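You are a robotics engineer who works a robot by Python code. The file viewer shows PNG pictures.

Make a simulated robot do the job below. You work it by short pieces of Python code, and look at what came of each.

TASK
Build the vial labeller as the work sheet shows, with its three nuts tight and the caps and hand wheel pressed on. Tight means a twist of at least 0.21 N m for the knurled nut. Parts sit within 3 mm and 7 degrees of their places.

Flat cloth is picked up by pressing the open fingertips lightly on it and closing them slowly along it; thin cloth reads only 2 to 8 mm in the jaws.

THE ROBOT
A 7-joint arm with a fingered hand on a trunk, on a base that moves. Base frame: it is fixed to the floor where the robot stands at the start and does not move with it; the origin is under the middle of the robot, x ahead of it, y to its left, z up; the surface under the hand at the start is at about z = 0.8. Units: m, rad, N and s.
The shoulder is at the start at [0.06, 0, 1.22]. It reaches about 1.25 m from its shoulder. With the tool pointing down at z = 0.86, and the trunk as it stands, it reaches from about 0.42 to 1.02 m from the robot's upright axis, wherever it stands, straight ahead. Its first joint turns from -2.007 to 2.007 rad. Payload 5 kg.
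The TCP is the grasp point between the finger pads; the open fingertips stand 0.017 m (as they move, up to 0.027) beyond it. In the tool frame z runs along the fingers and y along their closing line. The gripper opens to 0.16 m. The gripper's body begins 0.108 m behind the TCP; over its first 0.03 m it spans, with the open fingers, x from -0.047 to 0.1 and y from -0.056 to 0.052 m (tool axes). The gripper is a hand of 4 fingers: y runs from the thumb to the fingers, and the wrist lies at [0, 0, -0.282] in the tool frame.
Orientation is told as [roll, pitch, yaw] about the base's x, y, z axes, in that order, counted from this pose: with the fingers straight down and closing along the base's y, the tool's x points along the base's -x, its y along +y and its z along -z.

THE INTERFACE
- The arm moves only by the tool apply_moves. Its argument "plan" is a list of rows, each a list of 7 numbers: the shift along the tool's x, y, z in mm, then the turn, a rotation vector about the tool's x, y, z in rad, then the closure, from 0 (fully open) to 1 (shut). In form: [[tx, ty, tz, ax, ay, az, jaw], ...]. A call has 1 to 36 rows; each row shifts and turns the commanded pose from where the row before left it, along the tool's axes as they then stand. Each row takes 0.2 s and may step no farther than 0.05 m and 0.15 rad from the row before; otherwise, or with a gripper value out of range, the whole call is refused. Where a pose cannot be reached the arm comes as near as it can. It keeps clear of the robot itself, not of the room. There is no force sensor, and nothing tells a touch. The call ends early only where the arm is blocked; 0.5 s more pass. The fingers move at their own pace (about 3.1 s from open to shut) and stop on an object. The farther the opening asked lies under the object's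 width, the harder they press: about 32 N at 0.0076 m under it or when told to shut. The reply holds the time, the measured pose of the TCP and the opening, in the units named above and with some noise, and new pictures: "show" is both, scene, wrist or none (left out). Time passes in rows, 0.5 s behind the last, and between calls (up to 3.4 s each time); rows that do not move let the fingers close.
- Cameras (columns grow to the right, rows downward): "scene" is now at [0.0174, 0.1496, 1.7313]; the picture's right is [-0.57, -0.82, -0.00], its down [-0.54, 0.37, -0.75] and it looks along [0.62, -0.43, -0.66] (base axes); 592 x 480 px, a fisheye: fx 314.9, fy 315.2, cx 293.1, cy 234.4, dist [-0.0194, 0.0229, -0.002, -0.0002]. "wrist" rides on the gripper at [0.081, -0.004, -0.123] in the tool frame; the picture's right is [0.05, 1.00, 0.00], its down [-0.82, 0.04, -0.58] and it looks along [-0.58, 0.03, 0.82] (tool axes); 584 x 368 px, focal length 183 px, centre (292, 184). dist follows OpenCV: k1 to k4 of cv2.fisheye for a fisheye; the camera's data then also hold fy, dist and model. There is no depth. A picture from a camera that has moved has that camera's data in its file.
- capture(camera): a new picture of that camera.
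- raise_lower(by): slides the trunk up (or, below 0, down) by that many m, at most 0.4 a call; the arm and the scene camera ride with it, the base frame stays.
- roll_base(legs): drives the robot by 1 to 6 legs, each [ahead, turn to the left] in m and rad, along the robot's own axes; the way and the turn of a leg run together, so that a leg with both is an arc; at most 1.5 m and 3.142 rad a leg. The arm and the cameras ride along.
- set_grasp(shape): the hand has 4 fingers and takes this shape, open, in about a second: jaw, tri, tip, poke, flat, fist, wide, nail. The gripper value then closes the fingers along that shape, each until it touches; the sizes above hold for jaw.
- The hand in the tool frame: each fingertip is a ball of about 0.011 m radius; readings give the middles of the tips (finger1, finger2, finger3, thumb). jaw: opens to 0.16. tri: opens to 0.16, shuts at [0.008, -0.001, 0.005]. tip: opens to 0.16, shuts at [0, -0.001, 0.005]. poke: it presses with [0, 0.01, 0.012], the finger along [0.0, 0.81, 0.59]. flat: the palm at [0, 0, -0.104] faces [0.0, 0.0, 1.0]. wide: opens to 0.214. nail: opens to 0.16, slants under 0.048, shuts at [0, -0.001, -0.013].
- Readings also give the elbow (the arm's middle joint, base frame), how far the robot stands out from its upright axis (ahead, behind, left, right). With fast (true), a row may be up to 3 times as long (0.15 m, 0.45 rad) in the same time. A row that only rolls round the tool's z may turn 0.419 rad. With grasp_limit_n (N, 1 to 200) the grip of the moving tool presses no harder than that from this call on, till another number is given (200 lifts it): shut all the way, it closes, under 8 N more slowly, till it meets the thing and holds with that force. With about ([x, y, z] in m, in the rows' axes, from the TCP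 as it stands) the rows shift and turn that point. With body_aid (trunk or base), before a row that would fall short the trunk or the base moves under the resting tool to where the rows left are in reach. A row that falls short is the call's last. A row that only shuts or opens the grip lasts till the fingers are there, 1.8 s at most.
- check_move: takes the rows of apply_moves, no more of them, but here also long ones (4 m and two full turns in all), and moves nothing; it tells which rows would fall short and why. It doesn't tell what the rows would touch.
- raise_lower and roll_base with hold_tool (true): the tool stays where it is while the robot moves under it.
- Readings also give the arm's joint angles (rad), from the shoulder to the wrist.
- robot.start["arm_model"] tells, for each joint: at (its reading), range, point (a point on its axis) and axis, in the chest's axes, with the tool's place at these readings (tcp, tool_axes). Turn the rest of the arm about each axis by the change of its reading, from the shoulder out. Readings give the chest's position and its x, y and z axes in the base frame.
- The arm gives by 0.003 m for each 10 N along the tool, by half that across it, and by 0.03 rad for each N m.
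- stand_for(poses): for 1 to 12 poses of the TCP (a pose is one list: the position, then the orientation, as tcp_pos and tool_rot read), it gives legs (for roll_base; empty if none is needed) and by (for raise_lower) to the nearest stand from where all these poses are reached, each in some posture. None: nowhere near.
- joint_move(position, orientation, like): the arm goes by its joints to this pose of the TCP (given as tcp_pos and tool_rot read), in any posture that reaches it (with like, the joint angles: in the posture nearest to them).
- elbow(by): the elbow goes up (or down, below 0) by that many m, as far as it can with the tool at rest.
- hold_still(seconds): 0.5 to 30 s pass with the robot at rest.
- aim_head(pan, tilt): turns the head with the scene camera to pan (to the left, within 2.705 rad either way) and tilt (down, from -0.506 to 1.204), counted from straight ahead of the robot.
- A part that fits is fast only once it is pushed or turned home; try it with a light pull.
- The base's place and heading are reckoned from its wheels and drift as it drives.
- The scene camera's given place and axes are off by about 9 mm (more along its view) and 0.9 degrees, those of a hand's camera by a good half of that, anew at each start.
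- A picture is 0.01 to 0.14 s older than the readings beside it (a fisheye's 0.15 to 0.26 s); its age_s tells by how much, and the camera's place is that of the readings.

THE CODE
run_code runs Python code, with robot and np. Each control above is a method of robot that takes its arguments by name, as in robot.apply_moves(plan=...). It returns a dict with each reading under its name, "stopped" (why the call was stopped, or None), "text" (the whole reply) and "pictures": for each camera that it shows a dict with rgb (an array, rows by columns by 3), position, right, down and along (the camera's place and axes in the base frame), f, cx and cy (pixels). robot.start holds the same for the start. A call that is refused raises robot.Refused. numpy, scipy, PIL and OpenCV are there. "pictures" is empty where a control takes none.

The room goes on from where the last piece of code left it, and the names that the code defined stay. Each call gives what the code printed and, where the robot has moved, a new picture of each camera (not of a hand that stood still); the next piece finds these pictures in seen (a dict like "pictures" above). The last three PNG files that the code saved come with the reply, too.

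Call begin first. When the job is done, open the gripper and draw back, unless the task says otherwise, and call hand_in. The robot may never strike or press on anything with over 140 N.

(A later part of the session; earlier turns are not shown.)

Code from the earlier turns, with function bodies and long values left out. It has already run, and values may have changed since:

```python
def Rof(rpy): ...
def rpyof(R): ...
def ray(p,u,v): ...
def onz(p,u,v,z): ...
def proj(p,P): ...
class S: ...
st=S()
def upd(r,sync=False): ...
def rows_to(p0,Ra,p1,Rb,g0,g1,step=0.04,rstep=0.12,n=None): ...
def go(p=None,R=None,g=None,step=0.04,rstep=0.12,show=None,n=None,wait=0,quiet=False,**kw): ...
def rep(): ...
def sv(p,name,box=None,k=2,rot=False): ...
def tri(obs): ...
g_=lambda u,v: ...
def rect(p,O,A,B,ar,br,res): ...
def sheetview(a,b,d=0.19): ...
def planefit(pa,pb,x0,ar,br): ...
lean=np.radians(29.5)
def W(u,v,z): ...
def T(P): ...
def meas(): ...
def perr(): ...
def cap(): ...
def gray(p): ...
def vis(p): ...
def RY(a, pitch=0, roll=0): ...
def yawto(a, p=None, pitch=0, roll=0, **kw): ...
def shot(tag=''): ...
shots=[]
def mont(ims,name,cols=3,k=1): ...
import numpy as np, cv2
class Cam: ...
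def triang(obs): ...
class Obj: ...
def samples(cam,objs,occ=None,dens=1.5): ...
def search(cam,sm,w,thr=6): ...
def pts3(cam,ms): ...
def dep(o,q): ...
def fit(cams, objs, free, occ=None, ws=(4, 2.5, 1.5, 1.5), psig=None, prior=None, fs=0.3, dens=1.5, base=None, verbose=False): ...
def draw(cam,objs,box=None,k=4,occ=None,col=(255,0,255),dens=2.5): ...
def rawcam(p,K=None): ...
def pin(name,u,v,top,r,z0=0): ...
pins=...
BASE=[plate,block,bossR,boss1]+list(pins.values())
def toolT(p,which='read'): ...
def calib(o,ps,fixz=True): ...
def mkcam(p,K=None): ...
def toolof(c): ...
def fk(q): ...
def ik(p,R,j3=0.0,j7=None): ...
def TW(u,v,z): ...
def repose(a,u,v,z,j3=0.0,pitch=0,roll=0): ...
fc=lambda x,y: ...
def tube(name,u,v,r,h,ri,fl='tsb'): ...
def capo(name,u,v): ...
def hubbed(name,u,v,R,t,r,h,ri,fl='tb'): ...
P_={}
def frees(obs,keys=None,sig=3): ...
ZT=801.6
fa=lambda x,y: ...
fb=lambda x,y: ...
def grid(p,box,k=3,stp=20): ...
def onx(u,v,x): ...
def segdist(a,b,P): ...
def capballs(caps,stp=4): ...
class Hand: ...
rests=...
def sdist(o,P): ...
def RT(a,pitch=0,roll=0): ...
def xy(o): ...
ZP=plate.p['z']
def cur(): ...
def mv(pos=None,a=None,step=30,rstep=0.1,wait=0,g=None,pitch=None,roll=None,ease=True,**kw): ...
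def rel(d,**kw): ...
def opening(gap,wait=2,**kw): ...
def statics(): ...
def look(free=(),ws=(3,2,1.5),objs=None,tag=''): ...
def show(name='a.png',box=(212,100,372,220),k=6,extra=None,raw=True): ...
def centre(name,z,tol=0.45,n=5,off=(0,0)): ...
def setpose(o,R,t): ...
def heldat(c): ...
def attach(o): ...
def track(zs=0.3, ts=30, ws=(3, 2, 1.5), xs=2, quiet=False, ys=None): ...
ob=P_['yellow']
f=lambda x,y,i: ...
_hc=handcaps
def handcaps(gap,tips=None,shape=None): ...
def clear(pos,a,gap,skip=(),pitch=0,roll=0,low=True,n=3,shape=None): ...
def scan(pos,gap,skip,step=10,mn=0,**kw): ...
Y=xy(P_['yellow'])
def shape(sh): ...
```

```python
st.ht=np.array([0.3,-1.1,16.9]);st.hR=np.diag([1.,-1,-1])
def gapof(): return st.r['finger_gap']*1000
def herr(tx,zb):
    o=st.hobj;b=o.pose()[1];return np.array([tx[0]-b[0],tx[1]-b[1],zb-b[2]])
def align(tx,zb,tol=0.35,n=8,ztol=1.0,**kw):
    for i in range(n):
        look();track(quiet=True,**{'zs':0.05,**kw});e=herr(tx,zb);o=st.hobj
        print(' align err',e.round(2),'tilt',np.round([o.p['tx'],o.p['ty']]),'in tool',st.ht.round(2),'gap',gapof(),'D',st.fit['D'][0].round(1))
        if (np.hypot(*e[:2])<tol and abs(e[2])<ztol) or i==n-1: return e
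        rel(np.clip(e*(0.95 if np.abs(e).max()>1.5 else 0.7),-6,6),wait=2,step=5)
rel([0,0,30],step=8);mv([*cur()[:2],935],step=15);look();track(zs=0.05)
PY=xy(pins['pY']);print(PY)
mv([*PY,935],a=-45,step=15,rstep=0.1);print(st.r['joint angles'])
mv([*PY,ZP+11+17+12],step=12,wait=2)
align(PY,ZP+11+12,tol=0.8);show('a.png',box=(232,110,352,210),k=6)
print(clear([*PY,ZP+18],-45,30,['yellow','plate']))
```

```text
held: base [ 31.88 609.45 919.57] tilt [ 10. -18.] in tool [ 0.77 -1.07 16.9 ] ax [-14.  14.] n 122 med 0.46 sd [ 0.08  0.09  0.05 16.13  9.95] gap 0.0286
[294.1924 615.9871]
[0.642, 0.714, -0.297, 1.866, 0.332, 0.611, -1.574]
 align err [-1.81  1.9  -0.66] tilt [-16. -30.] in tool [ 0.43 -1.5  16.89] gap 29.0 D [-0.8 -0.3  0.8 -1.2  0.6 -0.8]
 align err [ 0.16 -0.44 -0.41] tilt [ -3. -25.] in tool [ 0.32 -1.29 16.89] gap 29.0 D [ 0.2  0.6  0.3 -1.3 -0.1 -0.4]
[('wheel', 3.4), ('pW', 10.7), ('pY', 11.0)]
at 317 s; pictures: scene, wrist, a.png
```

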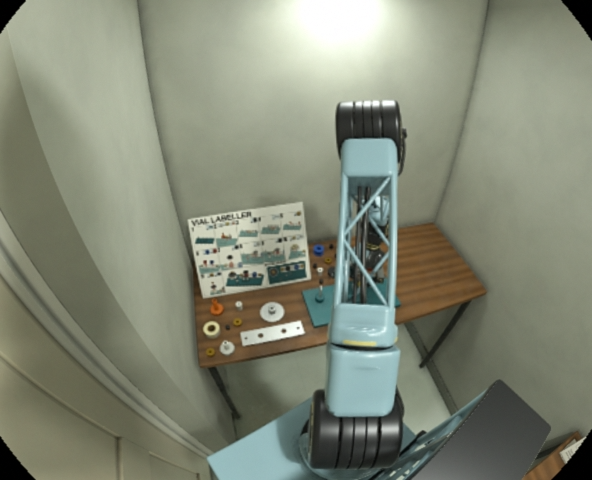

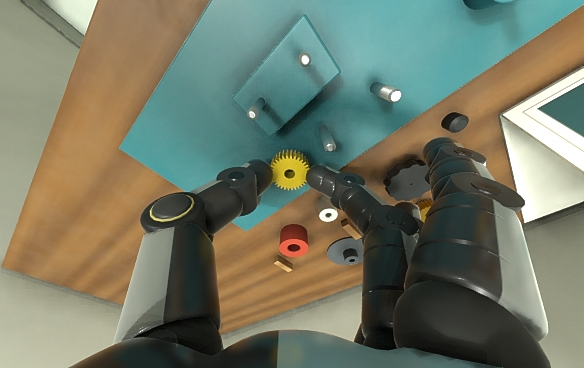

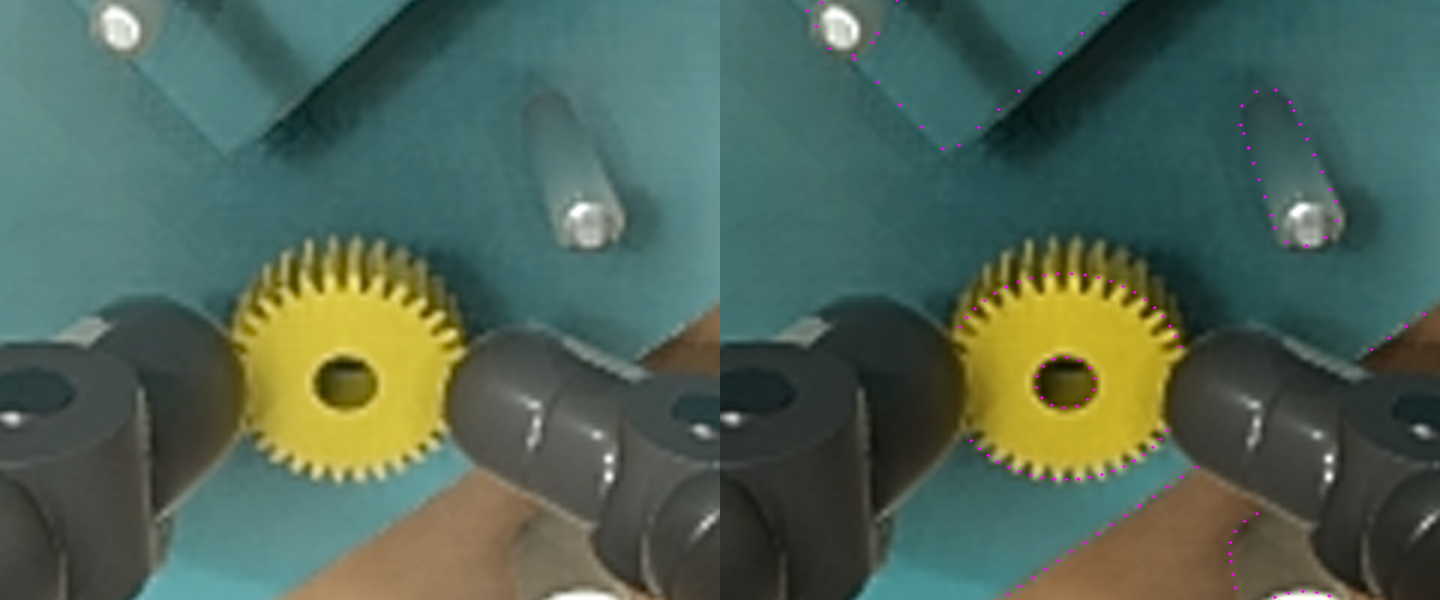

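```python
pins['pY'].p['y']=34.7;PY=xy(pins['pY'])
st.hR=np.diag([1.,-1,-1])
rel([0,0,-10],step=4,wait=2)
align(PY,ZP+11+2,tol=0.3,ts=3)
def down(tx,zb,stp=2.0,corr=0.5,lim=1.2,**kw):
    h0=st.ht.copy();g0=gapof()
    for i in range(40):
        e=herr(tx,zb)
        if e[2]>-0.6: break
        rel([*(np.clip(e[:2],-1,1)*corr),max(e[2],-stp)],wait=1,step=5);look();track(quiet=True,**{'zs':0.05,**kw});o=st.hobj;e=herr(tx,zb)
        print(' down err',e.round(2),'tilt',np.round([o.p['tx'],o.p['ty']]),'in tool',st.ht.round(2),'gap',gapof(),'cmd-true',(cur()-st.t).round(1))
        if np.linalg.norm(st.ht-h0)>lim or abs(gapof()-g0)>2 or (cur()-st.t)[2]<st.dz0-2.0: print(' !! changed');return False
    return True
st.dz0=(cur()-st.t)[2];print(st.dz0)
down(PY,ZP+5,ts=3);show('a.png',box=(232,110,352,210),k=6)
```

```text
align err [ 1.27 -0.71 -0.97] tilt [-2. -5.] in tool [ 0.44 -1.11 16.88] gap 29.0 D [-0.2 -0.3  0.9 -1.2  0.6 -0.8]
 align err [0.53 0.51 0.15] tilt [-1. -6.] in tool [ 0.45 -1.13 16.87] gap 29.0 D [-0.3 -0.1  0.5 -0.7  0.3 -0.7]
 align err [-0.47  0.38  0.38] tilt [-1. -7.] in tool [ 0.43 -0.85 16.86] gap 28.6 D [ 0.1 -0.8  0.7 -0.3  0.4 -1.5]
 align err [ 0.51  0.01 -0.33] tilt [ 1. -7.] in tool [ 0.47 -0.77 16.85] gap 28.6 D [-0.2  0.4  0.3 -0.4  0.5 -0.4]
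 align err [-0.6  -0.06  0.08] tilt [ 1. -7.] in tool [ 0.43 -0.72 16.84] gap 28.6 D [-0.   0.3  0.1 -1.1  0.9 -0.3]
 align err [ 0.39 -0.34  0.34] tilt [ 2. -8.] in tool [ 0.5  -0.71 16.84] gap 28.6 D [-0.3  0.2  0.8 -0.5  0.3 -1.6]
 align err [ 0.31 -0.36  0.33] tilt [ 2. -9.] in tool [ 0.45 -0.7  16.83] gap 28.6 D [-0.3  0.2  0.8 -0.5  0.2 -1.7]
 align err [ 0.41  0.51 -0.4 ] tilt [ 3. -9.] in tool [ 0.46 -0.76 16.83] gap 28.6 D [ 0.1  0.3  0.6 -1.2 -0.1 -0.8]
-0.8711465875494468
 down err [-0.12  0.57 -6.88] tilt [ 3. -9.] in tool [ 0.5  -0.71 16.82] gap 28.5 cmd-true [-0.1  1.1 -1.3]
 down err [-0.47 -0.77 -4.52] tilt [  3. -10.] in tool [ 0.48 -0.7  16.82] gap 28.5 cmd-true [-0.5  0.1 -1. ]
 down err [-0.36  0.3  -2.32] tilt [  4. -10.] in tool [ 0.41 -0.78 16.81] gap 28.5 cmd-true [-0.5  0.8 -0.8]
 down err [-0.64 -0.2   0.46] tilt [  3. -11.] in tool [ 0.38 -0.67 16.8 ] gap 28.5 cmd-true [-1.   0.5  0. ]
at 326 s; pictures: scene, wrist, a.png
```

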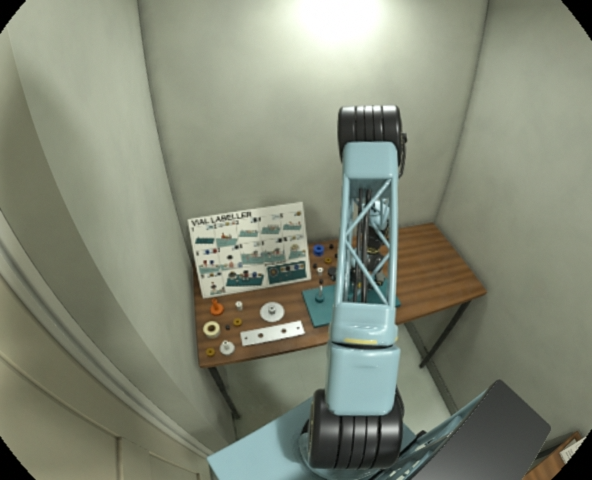

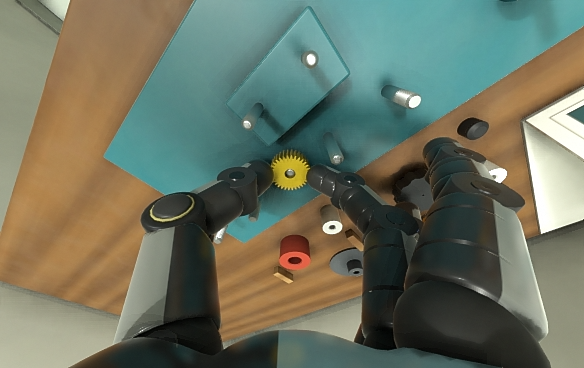

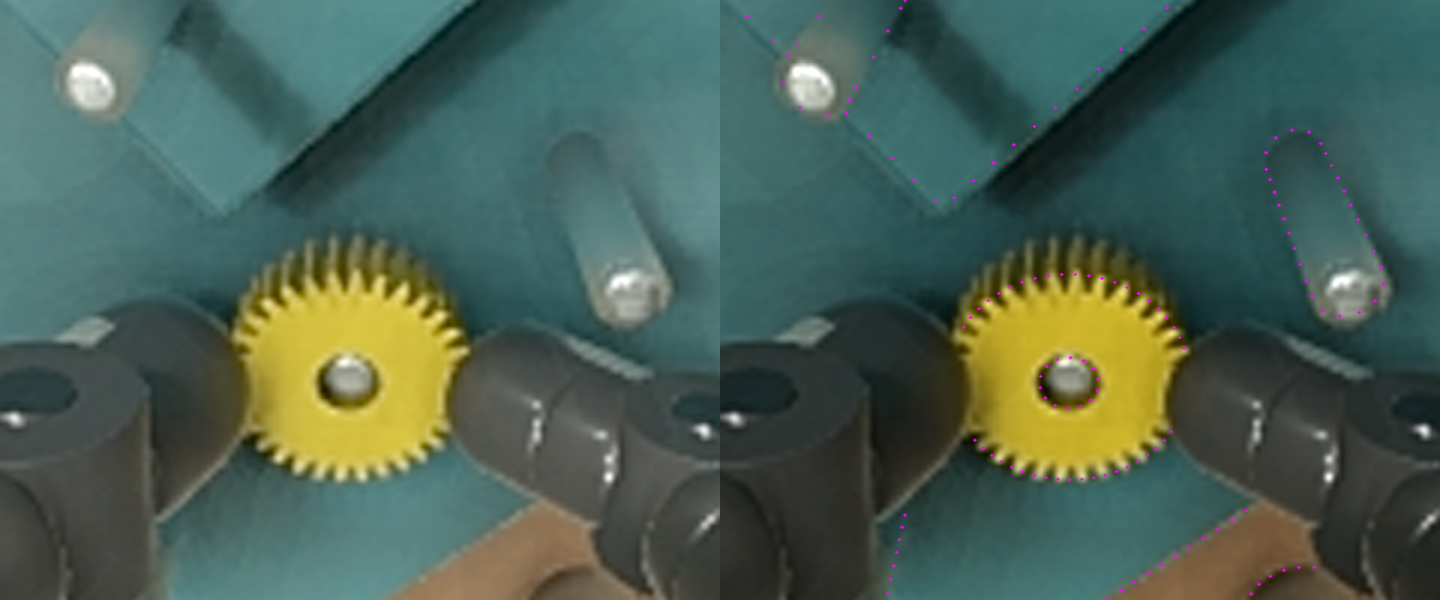

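```python
down(PY,ZP+1,ts=3)
def release(gap,tx,zb,up=40,lift=10):
    o=st.held;opening(gap,wait=2);st.held=None;o.p.update(x=tx[0],y=tx[1],z=zb,tx=0,ty=0)
    rel([0,0,up],step=lift,wait=2);return o
def verify(o,keys='xyz',box=None,name='a.png',k=6):
    p0=o.p.copy();look([(o,k_,2) for k_ in keys]);print(' verify',o.name,{k_:round(o.p[k_]-p0[k_],2) for k_ in keys},'sd',st.fit['sd'][:len(keys)].round(2));o.p=p0
    uv=st.c.proj(o.at([0,0,o.p['h']/2]))[0].round();show(name,box=box or (uv[0]-60,uv[1]-45,uv[0]+60,uv[1]+45),k=k)
o=release(40,PY,ZP);verify(o)
```

```text
down err [-0.81 -0.36 -2.46] tilt [  3. -11.] in tool [ 0.24 -0.68 16.8 ] gap 28.5 cmd-true [-1.4  0.3 -0.9]
 down err [ 0.25  0.16 -0.73] tilt [ 4. -7.] in tool [ 0.46 -0.52 16.8 ] gap 28.6 cmd-true [-1.1  0.6 -1.2]
 down err [ 0.38  0.09 -0.63] tilt [  3. -11.] in tool [ 0.46 -0.44 16.79] gap 28.6 cmd-true [-0.8  0.7 -1.8]
 down err [ 0.31  0.14 -0.53] tilt [  3. -11.] in tool [ 0.48 -0.43 16.79] gap 28.7 cmd-true [-0.7  0.8 -2.3]
 verify yellow {'x': np.float64(-0.64), 'y': np.float64(-1.26), 'z': 3.45} sd [0.2  0.2  0.57]
at 332 s; pictures: scene, wrist, a.png
```

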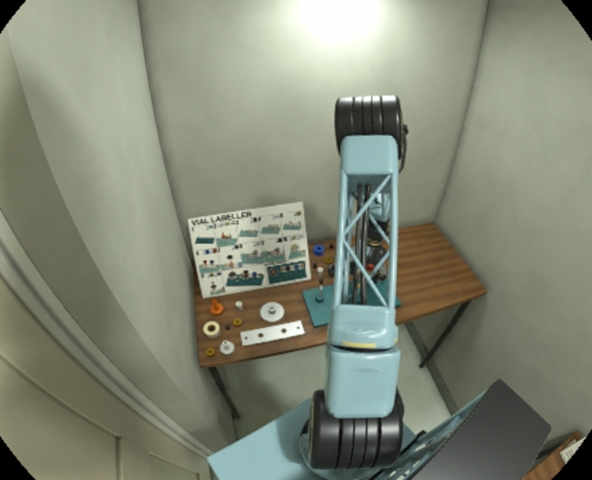

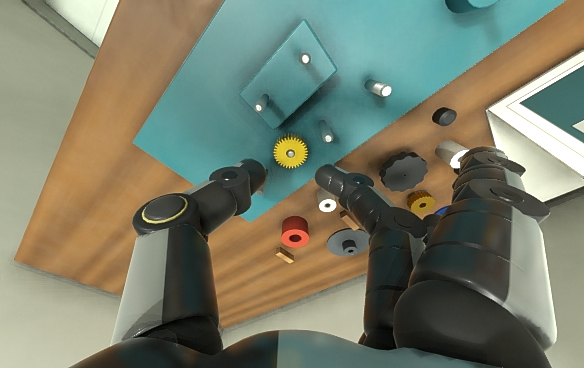

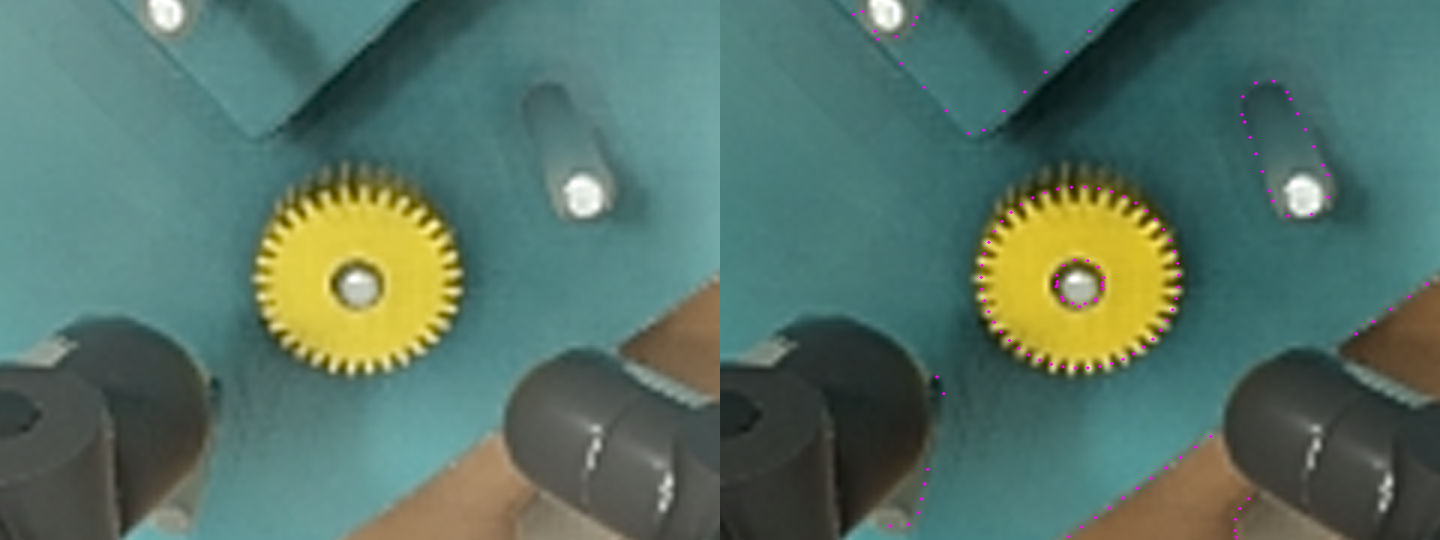

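```python
def teeth(c,o,r,z,N=None,occ=()):
    t=np.linspace(0,2*np.pi,720,endpoint=False);R,b=o.pose();ax=R[:,2];e1=np.array([1.,0,0])-ax*ax[0];e1/=np.linalg.norm(e1);e2=np.cross(ax,e1)
    P=b+ax*z+r*(np.outer(np.cos(t),e1)+np.outer(np.sin(t),e2));uv=c.proj(P).astype(np.float32)
    v=cv2.remap(c.rgb.astype(np.float32),uv[None,:,0],uv[None,:,1],cv2.INTER_CUBIC)[0][:,:2].sum(1)
    from scipy.ndimage import gaussian_filter1d as gf
    v=v-gf(v,15,mode='wrap');ok=np.ones(720,bool)
    for h in occ: ok&=~h.hides(c.C,P)
    F={n:(v*ok*np.exp(-1j*n*t)).sum()/ok.sum() for n in range(20,60)};nb=max(F,key=lambda n:abs(F[n]));n=N or nb
    return nb,-np.angle(F[n]),abs(F[n])   # N*phi of tooth centres
ye=P_['yellow'];p0=ye.p.copy();look([(ye,'z',2),(ye,'r',2)]);print('yellow top above ZP',ye.p['z']+ye.p['h']-ZP,ye.p['r']);phY=teeth(st.c,ye,16,ye.p['h'],occ=[st.hand]);print(phY);ye.p=p0
def pick(name,zt,gopen,gshut,force,hover=25,tol=0.5,touch=False):
    ob=P_[name];X=xy(ob);a=st.yaw
    c=clear([*X,zt],a,gopen,[name],roll=st.roll,pitch=st.pitch);print('clear',c)
    opening(gopen,wait=0)
    mv([*X,zt+hover+20],step=25);mv([*X,zt+hover],step=10,wait=2);centre(name,zt+hover,tol=1)
    rel([0,0,-hover+(3 if touch else 0)],step=6,wait=2);centre(name,zt+(3 if touch else 0),tol=tol)
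    if touch: rel([0,0,-4.2],step=2,wait=2)
    look([(ob,'x',2),(ob,'y',2)]);print(' before closing',st.t.round(2),xy(ob).round(2))
    r=opening(gshut,wait=4,grasp_limit_n=force);print(' gap',r['finger_gap'],(np.array(r['fingertips'])*1000).round().tolist())
    look([(ob,'x',2),(ob,'y',2)]);attach(ob);track(zs=0.05,ts=10)
def travel(a,u,v,z=960):
    if cur()[2]<z-1: mv([*cur()[:2],z],step=25)
    repose(a,u,v,z)
travel(90,-200,600,980)
pick('orange',859,30,8,8)
show('a.png',box=(232,110,352,210),k=6)
```

```text
yellow top above ZP 10.208564976887033 16.896177266538256
(32, np.float64(-0.6597310507541898), np.float64(51.398153540635654))
repose None [0.056, 0.531, 0.021, 2.049, -0.028, 0.56, -2.798] elbow [-0.11  0.33  1.63] (array([-1.8 , -0.56,  0.4 ]), array([-3.2,  0.1,  2.2]))
clear [('roll', 21.4), ('cap1', 32.0), ('white', 33.7)]
 centre err [ 0.29 -0.21  0.41] D [ 1.2  0.  -0.3 -0.5 -0.5 -0. ] n 746 part [-245.45  655.49]
 centre err [-0.54 -1.04  0.8 ] D [ 0.9  0.5 -0.  -0.3  0.  -0.6] n 704 part [-245.45  655.45]
 centre err [-0.14 -0.16 -0.13] D [ 0.8 -0.3  0.3 -0.3  0.3 -0.2] n 698 part [-245.44  655.44]
 before closing [-245.31  655.6   859.13] [-245.45  655.45]
 gap 0.0134 [[31.0, 95.0, 4.0], [-0.0, 15.0, 6.0], [-30.0, 101.0, 1.0], [0.0, -18.0, 4.0]]
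 held: base [-245.33  657.12  801.63] tilt [19. -5.] in tool [-0.17 -1.49 57.53] ax [-2. 19.] n 240 med 0.24 sd [0.07 0.05 0.05 2.08 2.34] gap 0.0134
at 346 s; pictures: scene, wrist, a.png
```

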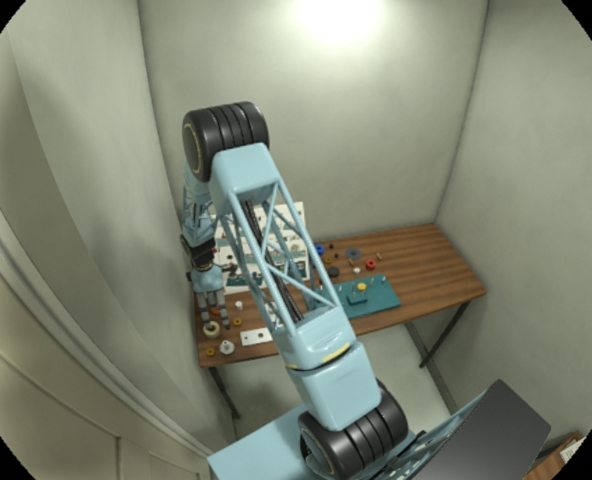

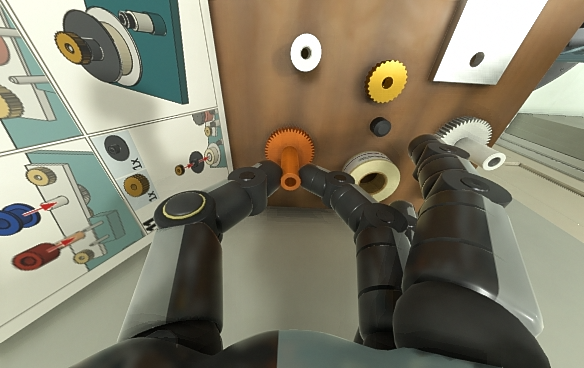

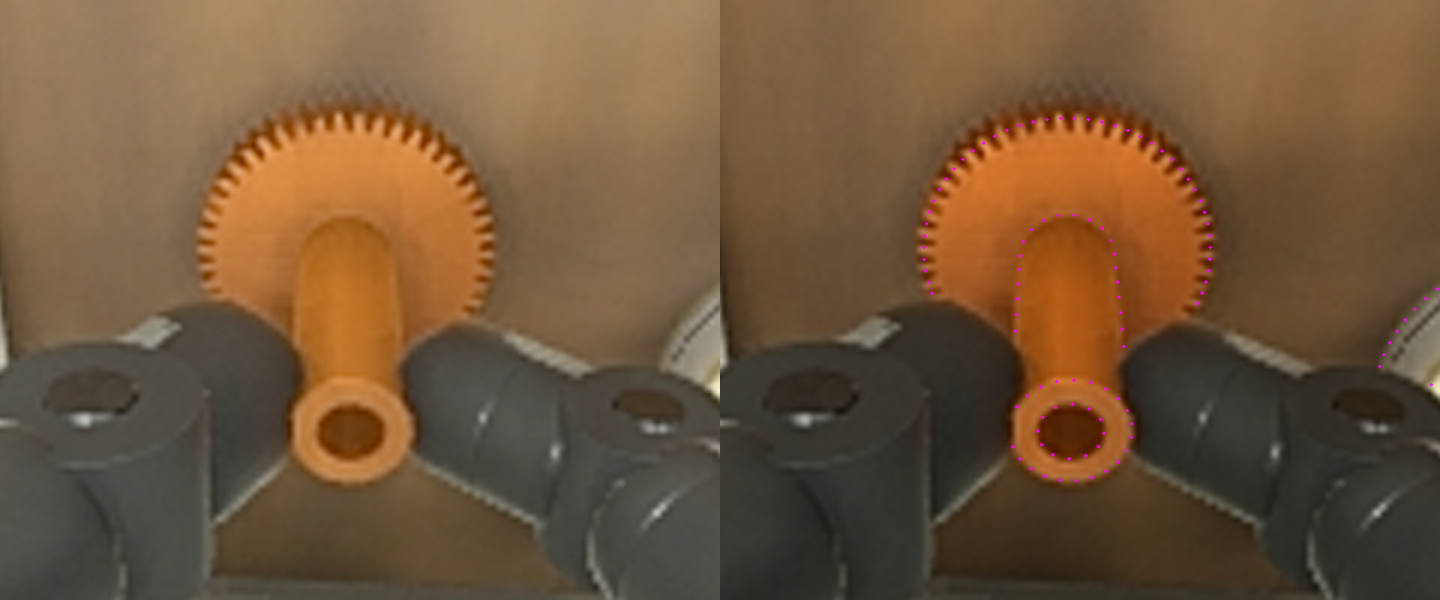

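```python
rel([0,0,6],step=3,wait=1);look();track(zs=0.05)
for i in range(2):
    upd(robot.hold_still(seconds=2));look();track(zs=0.05)
rel([0,0,20],step=5,wait=1);look();track(zs=0.05)
show('a.png',box=(232,110,352,210),k=6)
```

```text
held: base [-244.48  657.28  808.25] tilt [37. -7.] in tool [ 0.09 -2.41 57.49] ax [-5. 37.] n 241 med 0.24 sd [0.07 0.05 0.05 2.16 2.38] gap 0.0128
 held: base [-244.44  657.28  808.02] tilt [ 39. -11.] in tool [ 0.26 -2.5  57.47] ax [-8. 39.] n 242 med 0.22 sd [0.07 0.05 0.05 2.05 2.4 ] gap 0.0128
 held: base [-244.4   657.25  808.04] tilt [ 38. -11.] in tool [ 0.31 -2.49 57.45] ax [-8. 38.] n 241 med 0.22 sd [0.07 0.05 0.05 2.06 2.44] gap 0.0128
 held: base [-245.4   657.87  828.77] tilt [37. -7.] in tool [ 0.13 -2.47 57.44] ax [-5. 37.] n 236 med 0.26 sd [0.07 0.05 0.05 2.19 2.66] gap 0.0127
at 353 s; pictures: scene, wrist, a.png
```

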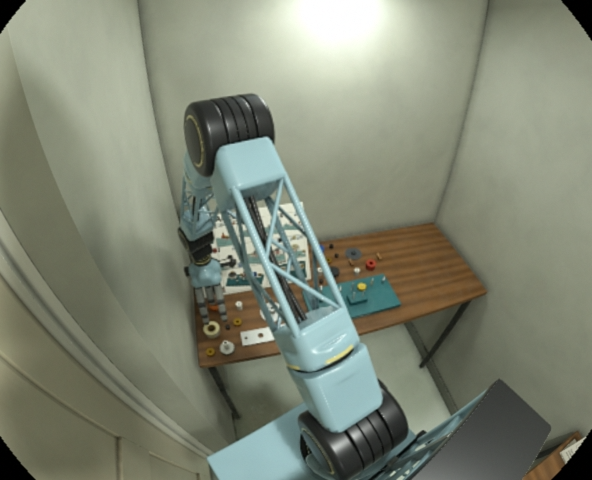

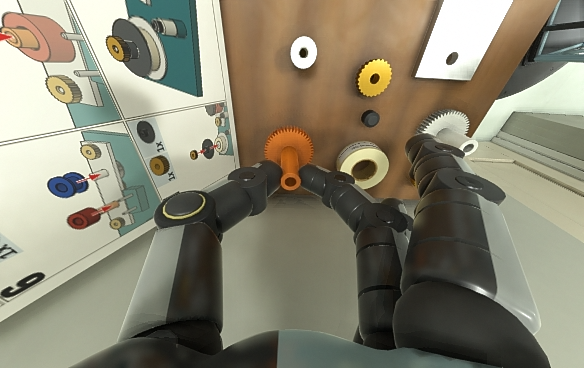

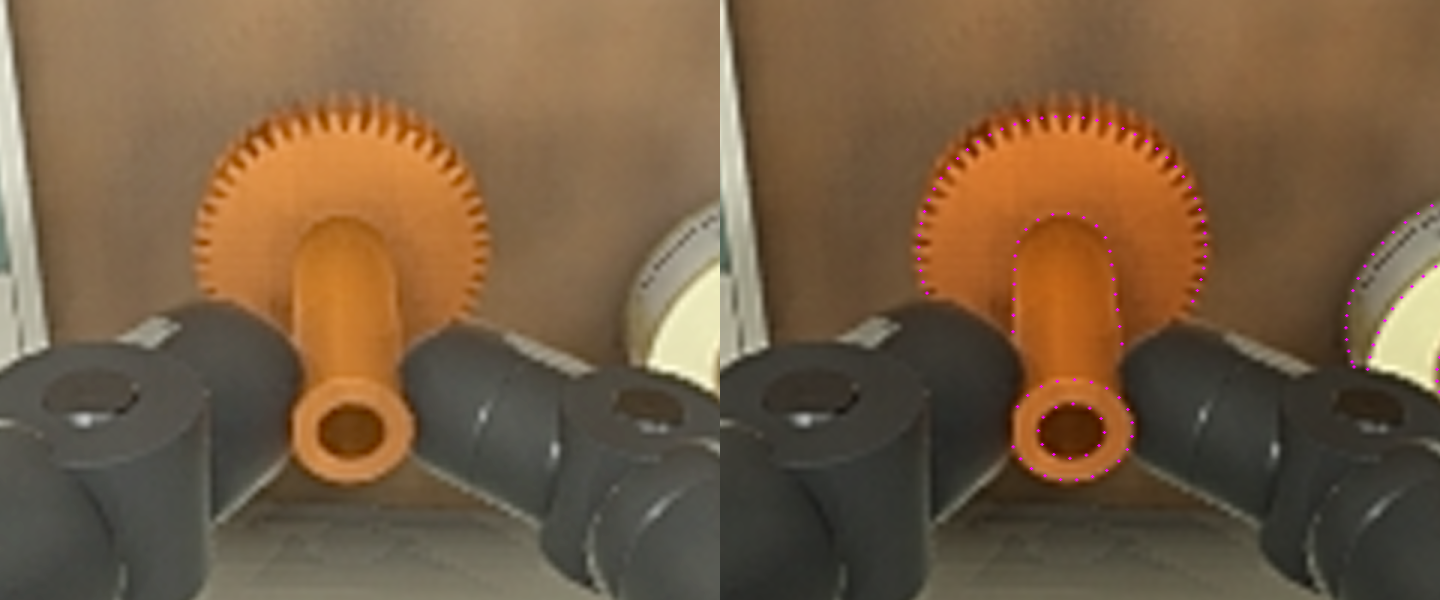

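```python
def level(gain=1.0):
    ax=st.hobj.pose()[0][:,2];a=RT(st.yaw).T@ax
    b0=st.hobj.pose()[1];R0_=RT(st.yaw,st.pitch,st.roll);pt=st.pitch+gain*np.degrees(a[0]);ro=st.roll-gain*np.degrees(a[1])
    d=R0_@st.ht-RT(st.yaw,pt,ro)@st.ht
    mv(cur()+d,pitch=pt,roll=ro,wait=2)
def carry(X,a,z=None,step=15):
    z=z or 893+15+max(st.ht[2],17)
    mv([*cur()[:2],z],step=12)
    off=RT(a,st.pitch,st.roll)@st.ht
    mv([X[0]-off[0],X[1]-off[1],z],a=a,step=step,rstep=0.1,wait=2);look();track(zs=0.05);print(st.r['joint angles'])
def lower(zb,step=10):
    rel([0,0,zb-st.hobj.pose()[1][2]],step=step,wait=2);look();track(zs=0.05)
level()
mv([-200,600,966],step=12)
PO=xy(pins['pO']);carry(PO,-45);level();look();track(zs=0.05)
lower(ZP+39+10);align(PO,ZP+49,tol=0.7)
po=teeth(st.c,st.hobj,24,9.8,occ=[st.hand,st.hobj]);print(po)
show('a.png',box=(232,100,352,200),k=6)
```

```text
held: base [252.91 616.17 907.03] tilt [16. 14.] in tool [ 0.22 -2.4  57.41] ax [-7. 21.] n 230 med 0.29 sd [0.06 0.07 0.05 2.5  2.23] gap 0.0135
[0.511, 0.653, -0.408, 1.932, 0.489, 0.634, -1.67]
 held: base [253.7  615.8  907.03] tilt [-3.  3.] in tool [ 0.3  -2.32 57.4 ] ax [-7. 19.] n 233 med 0.29 sd [0.06 0.07 0.05 2.53 2.26] gap 0.0135
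 held: base [253.7  617.   866.79] tilt [-3.  4.] in tool [ 0.29 -2.22 57.38] ax [-7. 18.] n 232 med 0.28 sd [0.06 0.06 0.05 2.5  2.24] gap 0.0135
 align err [ 0.58 -0.72  0.3 ] tilt [-4.  5.] in tool [ 0.35 -2.17 57.37] gap 13.5 D [-0.2  0.7  0.1 -0.8  1.4 -0.5]
 align err [-0.08  0.37 -0.58] tilt [-2.  8.] in tool [ 0.44 -2.   57.35] gap 13.5 D [-0.2 -0.5 -0.2 -0.5  1.3 -0.1]
(47, np.float64(1.59519565896981), np.float64(28.39276688122416))
at 367 s; pictures: scene, wrist, a.png
```

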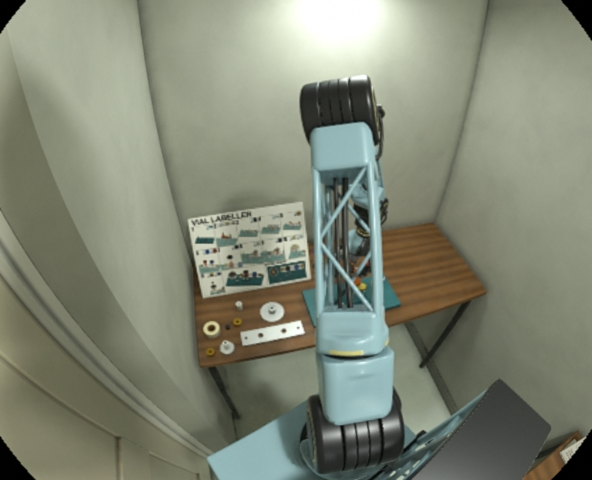

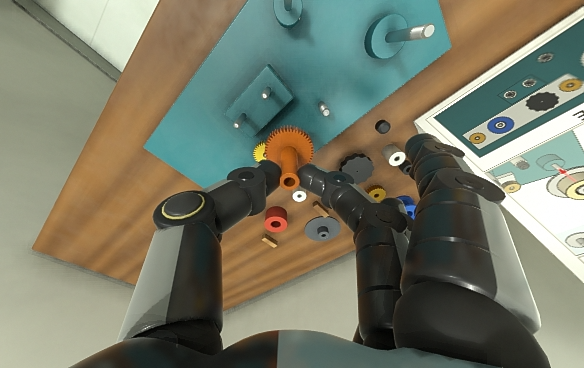

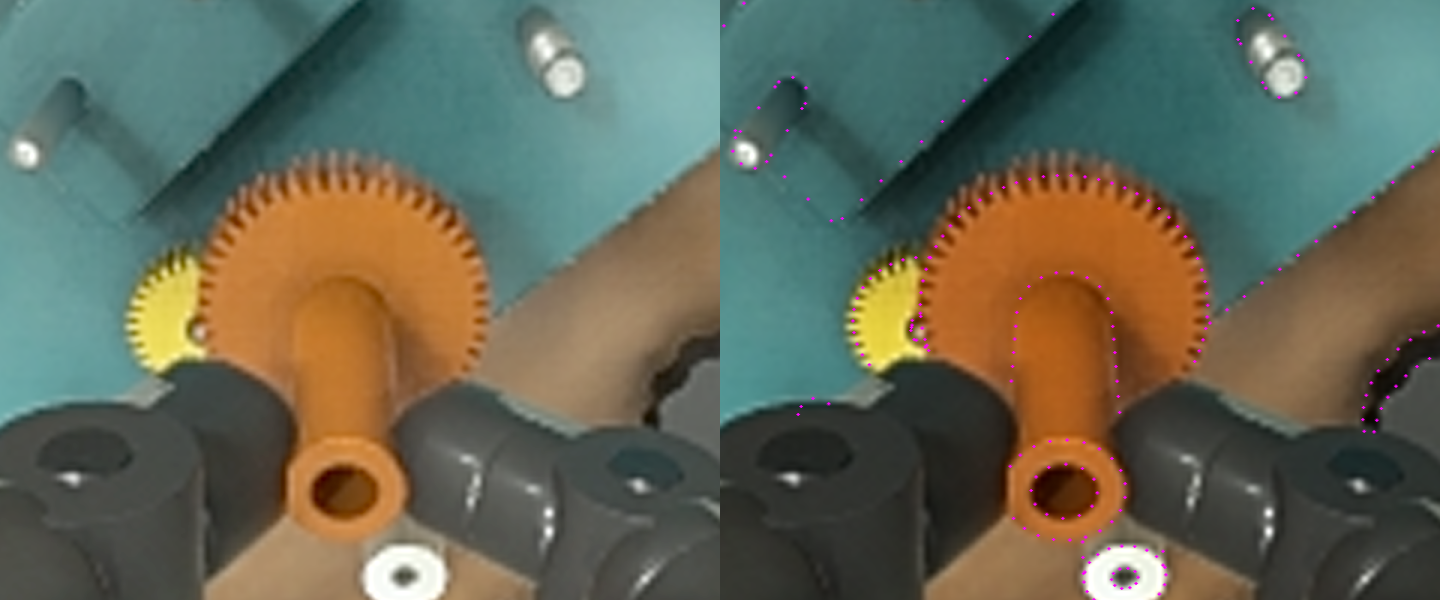

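```python
for i in (34,35,36,32):
    c=mkcam(shots[i]);c.mask=None;oo=P_['orange'].copy(x=-245.5,y=655.5,z=ZT);ww=P_['white'].copy()
    f=fit([c],[oo,ww],[(oo,'x',2),(oo,'y',2),(ww,'x',2),(ww,'y',2)],ws=(2,1.5));h=Hand(c,160)
    print(i,teeth(c,oo,23.8,9.8,occ=[oo,h]),teeth(c,ww,23.8,10,occ=[ww,h]) if i in(34,36) else '')
```

```text
34 (48, np.float64(1.3939135965827167), np.float64(24.809832054155105)) (48, np.float64(1.7806417635462133), np.float64(47.55117988138066))
35 (48, np.float64(1.5250693246386111), np.float64(21.32500897973926)) 
36 (48, np.float64(1.369981807554979), np.float64(9.832667512989469)) (22, np.float64(-1.4962752513564566), np.float64(11.32085894607339))
32 (48, np.float64(1.245872098166862), np.float64(25.43239526080297))
at 367 s; pictures: none, as the robot has not moved
```

```python
wrap=lambda a:(a+np.pi)%(2*np.pi)-np.pi
def turn(da):
    d=RT(st.yaw,st.pitch,st.roll)@st.ht-RT(st.yaw+da,st.pitch,st.roll)@st.ht;mv(cur()+d,a=st.yaw+da,wait=2)
def mesh(phy):
    ph=teeth(st.c,st.hobj,23.8,9.8,48,occ=[st.hand,st.hobj])[1];e=wrap(np.pi-ph-phy);print(' mesh error, of a pitch',round(e/2/np.pi,2));return np.degrees(e/48)
turn(mesh(phY[1]));look();track(zs=0.05);mesh(phY[1])
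lower(ZP+41,step=4);align(PO,ZP+41,tol=0.4,n=6)
st.dz0=(cur()-st.t)[2]
ok=down(PO,ZP+31,stp=2.5,lim=1.5)
show('a.png',box=(232,100,352,200),k=6)
```

```text
mesh error, of a pitch -0.29
 held: base [252.81 616.18 867.45] tilt [-4. 12.] in tool [ 0.76 -1.79 57.34] ax [-14.  12.] n 230 med 0.26 sd [0.06 0.06 0.05 2.53 2.27] gap 0.0128
 mesh error, of a pitch 0.03
 held: base [253.17 615.03 859.16] tilt [-4. 13.] in tool [ 0.84 -1.84 57.32] ax [-15.  13.] n 232 med 0.3 sd [0.06 0.06 0.05 2.5  2.3 ] gap 0.0128
 align err [ 1.    1.32 -0.05] tilt [-6. 13.] in tool [ 0.88 -1.92 57.3 ] gap 12.8 D [ 0.4  0.6 -0.2 -0.6  0.3 -0.8]
 align err [ 0.84  0.17 -0.68] tilt [-8. 16.] in tool [ 1.13 -1.88 57.28] gap 12.8 D [ 0.3  0.1  0.3 -0.  -0.4 -0.6]
 align err [-0.25  0.1  -0.11] tilt [-7. 18.] in tool [ 1.18 -1.76 57.26] gap 12.8 D [ 0.1  0.4  0.1 -0.7  0.8 -0.8]
 down err [-0.23  0.14 -7.6 ] tilt [-11.  22.] in tool [ 1.34 -1.74 57.24] gap 12.8 cmd-true [-0.3  0.3  0.4]
 down err [ 0.37 -0.29 -4.25] tilt [-11.  17.] in tool [ 1.23 -1.93 57.22] gap 12.8 cmd-true [ 0.4 -0.1  1.3]
 down err [ 0.42 -0.17 -2.16] tilt [-12.  20.] in tool [ 1.38 -1.91 57.2 ] gap 12.8 cmd-true [ 0.5 -0.2  0.9]
 down err [ 0.5  -0.31  0.04] tilt [-14.  20.] in tool [ 1.47 -1.94 57.18] gap 12.8 cmd-true [ 0.8 -0.5  0.9]
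at 373 s; pictures: scene, wrist, a.png
```

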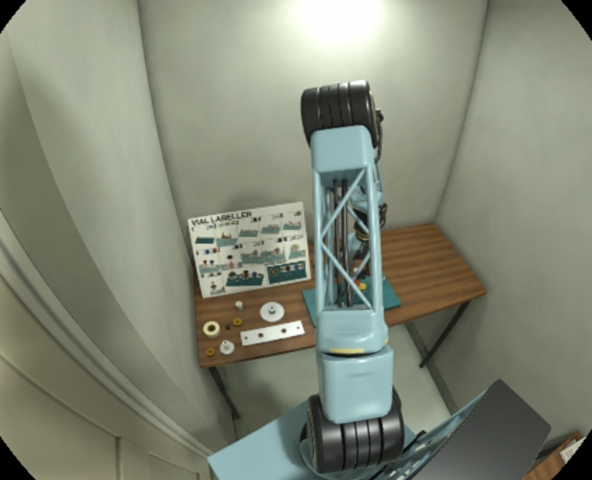

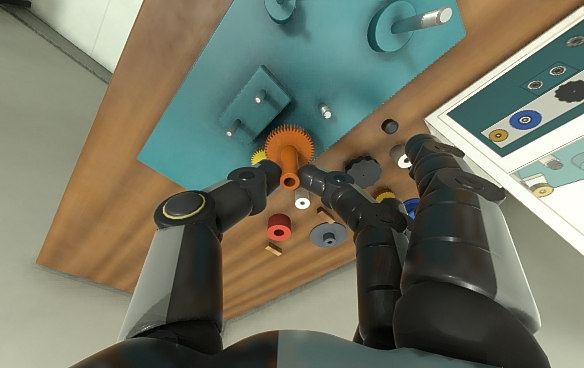

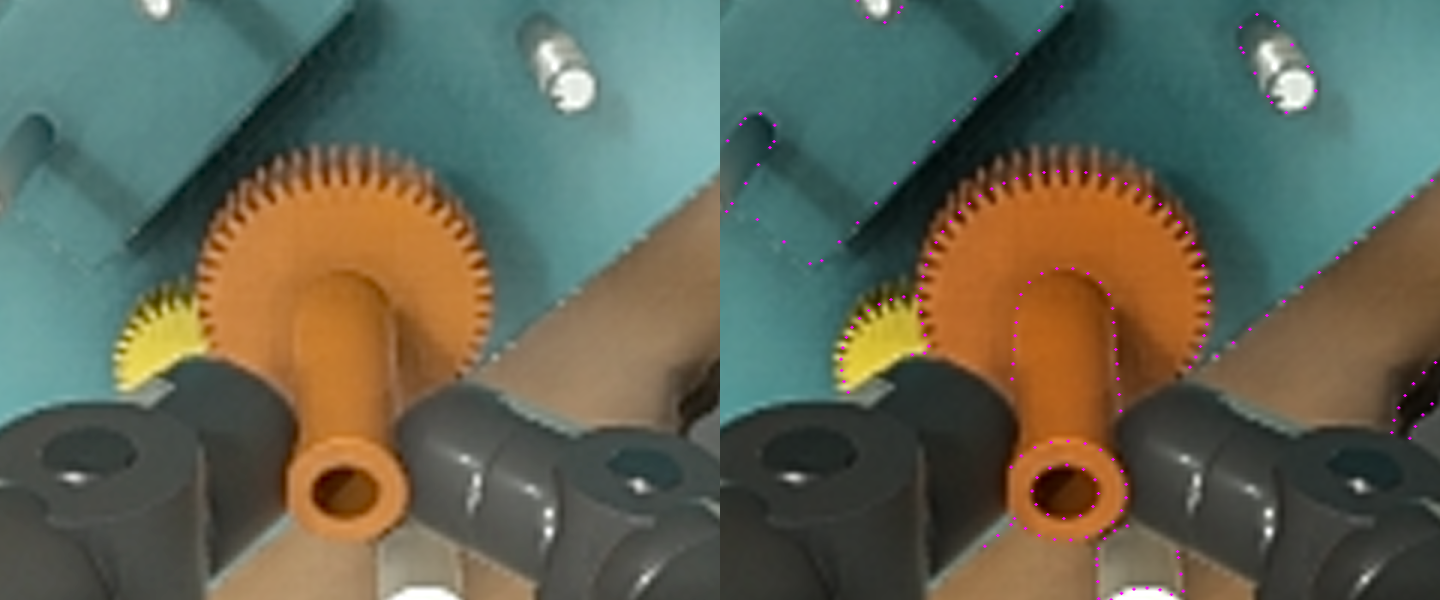

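```python
level();look();track(zs=0.05);mesh(phY[1]);st.dz0=(cur()-st.t)[2]
ok=down(PO,ZP+13,stp=5,lim=2)
if ok: mesh(phY[1]);ok=down(PO,ZP+1,stp=3,lim=2)
show('a.png',box=(232,100,352,200),k=6)
```

```text
held: base [254.32 616.1  848.99] tilt [ 5. -3.] in tool [ 1.23 -1.82 57.17] ax [-21.  12.] n 230 med 0.29 sd [0.06 0.06 0.05 2.29 2.27] gap 0.0128
 mesh error, of a pitch 0.11
 down err [  0.78  -0.15 -13.49] tilt [ 1. -8.] in tool [ 1.19 -2.03 57.15] gap 12.8 cmd-true [ 1.3 -0.3  0.4]
 down err [ 0.49 -0.05 -8.22] tilt [ 3. -2.] in tool [ 1.37 -1.8  57.13] gap 12.8 cmd-true [ 1.1 -0.2  0.7]
 down err [ 0.43 -0.51 -4.32] tilt [ 4. -0.] in tool [ 1.4  -1.63 57.12] gap 12.8 cmd-true [ 1.2 -0.5 -0.4]
 down err [-0.36  0.89  0.83] tilt [-3.  9.] in tool [ 1.99 -1.66 57.08] gap 12.8 cmd-true [0.1 0.2 0.5]
 mesh error, of a pitch 0.14
 down err [ 0.85 -0.03 -7.94] tilt [-11.  14.] in tool [ 2.53 -1.72 57.04] gap 12.8 cmd-true [ 0.9 -0.7  0.7]
 down err [ 0.1   0.98 -4.9 ] tilt [-26.  16.] in tool [ 3.24 -1.93 56.99] gap 12.3 cmd-true [ 0.1 -0.4  0.8]
 down err [ 0.24  0.95 -1.92] tilt [-26.  12.] in tool [ 3.12 -1.99 56.98] gap 12.3 cmd-true [0.4 0.1 0.8]
 down err [-0.31  0.54 -0.76] tilt [-15.   4.] in tool [ 2.3  -2.01 56.99] gap 12.3 cmd-true [0.6 0.8 0.1]
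 down err [-0.55  0.57 -0.77] tilt [-15.   0.] in tool [ 2.13 -2.17 56.98] gap 12.3 cmd-true [ 0.4  1.1 -0.7]
 down err [-0.45  0.38 -0.35] tilt [-17.   4.] in tool [ 2.33 -2.18 56.96] gap 12.4 cmd-true [ 0.1  1.  -1. ]
 !! changed
at 380 s; pictures: scene, wrist, a.png
```

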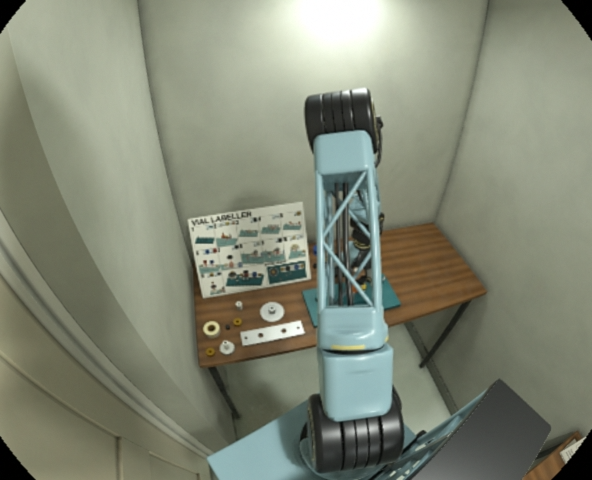

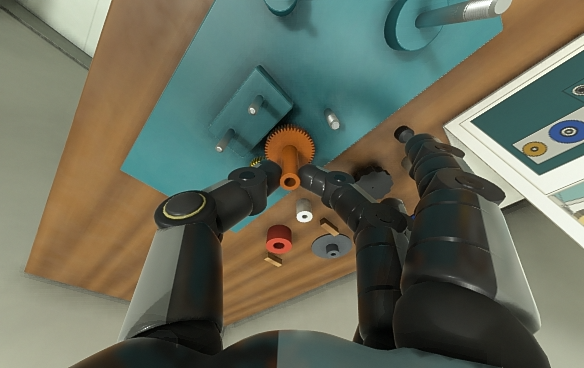

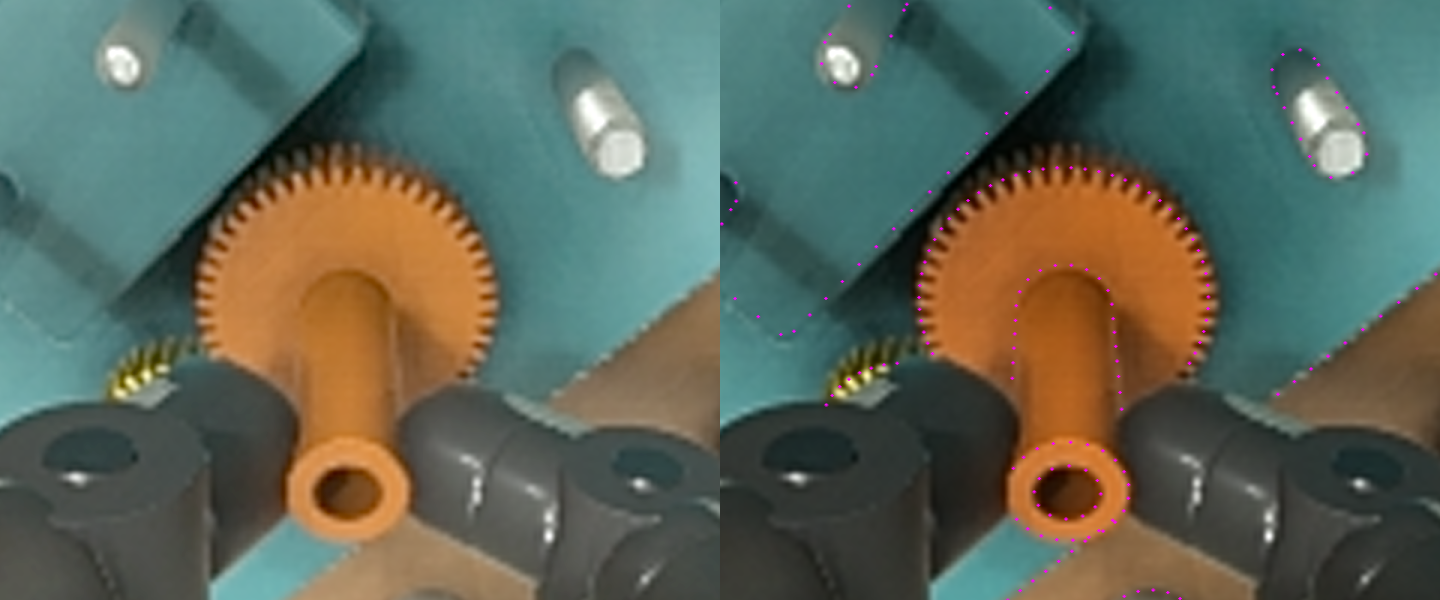

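```python
o=release(30,PO,ZP+1,up=35);mv(pitch=0,roll=0,wait=2);verify(o,box=(222,80,362,190),k=5)
look([(ye,'x',1),(ye,'y',1)]);phY=teeth(st.c,ye,16,ye.p['h'],32,occ=[st.hand,o]);print(phY,xy(ye)-PY);ye.p.update(x=PY[0],y=PY[1])
travel(90,-200,500,980);mv(roll=-2.0)
pick('white',843.5,30,8,8)
rel([0,0,6],step=3,wait=1);look();track(zs=0.05)
show('b.png',box=(232,110,352,210),k=6)
```

```text
verify orange {'x': np.float64(-0.37), 'y': np.float64(-0.63), 'z': 3.13} sd [0.15 0.15 0.44]
(32, np.float64(-0.6599166502730023), np.float64(42.29842508801783)) [ 0.9138 -0.2694]
repose None [0.023, 0.415, 0.056, 2.283, -0.059, 0.442, -2.7] elbow [-0.1   0.28  1.66] (array([-0.95,  0.39,  0.5 ]), array([-2.9, -2.1, -0.8]))
clear [('roll', 31.5), ('nut1', 39.9), ('cap1', 44.4)]
 centre err [-0.22  0.56  1.14] D [ 0.5  0.6  0.2  0.9 -0.7 -0.4] n 671 part [-227.5   488.34]
 centre err [-0.07  0.36 -0.12] D [ 0.4  0.1  0.1  0.9 -0.7 -0.4] n 669 part [-227.49  488.36]
 centre err [-0.68 -0.67 -1.  ] D [ 0.6 -0.8 -0.6  0.7 -1.7 -0.5] n 658 part [-227.65  488.37]
 centre err [-0.53 -0.69  0.36] D [ 0.3 -0.   0.1  0.5 -0.7 -0.3] n 661 part [-227.65  488.44]
 centre err [0.07 0.46 0.2 ] D [ 0.   0.5  0.5  1.1 -0.6 -0.5] n 668 part [-227.55  488.38]
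 before closing [-227.61  488.07  843.31] [-227.54  488.38]
 gap 0.0126 [[30.0, 101.0, 2.0], [0.0, 15.0, 7.0], [-30.0, 101.0, 3.0], [-1.0, -18.0, 4.0]]
 held: base [-228.01  488.34  801.63] tilt [ 5. -3.] in tool [-0.49 -1.64 41.61] ax [-2. 37.] n 224 med 0.22 sd [0.06 0.05 0.05 2.52 3.16] gap 0.0126
 held: base [-228.32  488.35  807.96] tilt [ 5. -2.] in tool [-0.49 -1.65 41.58] ax [-1. 38.] n 224 med 0.21 sd [0.06 0.05 0.05 2.59 3.38] gap 0.0126
at 399 s; pictures: scene, wrist, a.png, b.png
```

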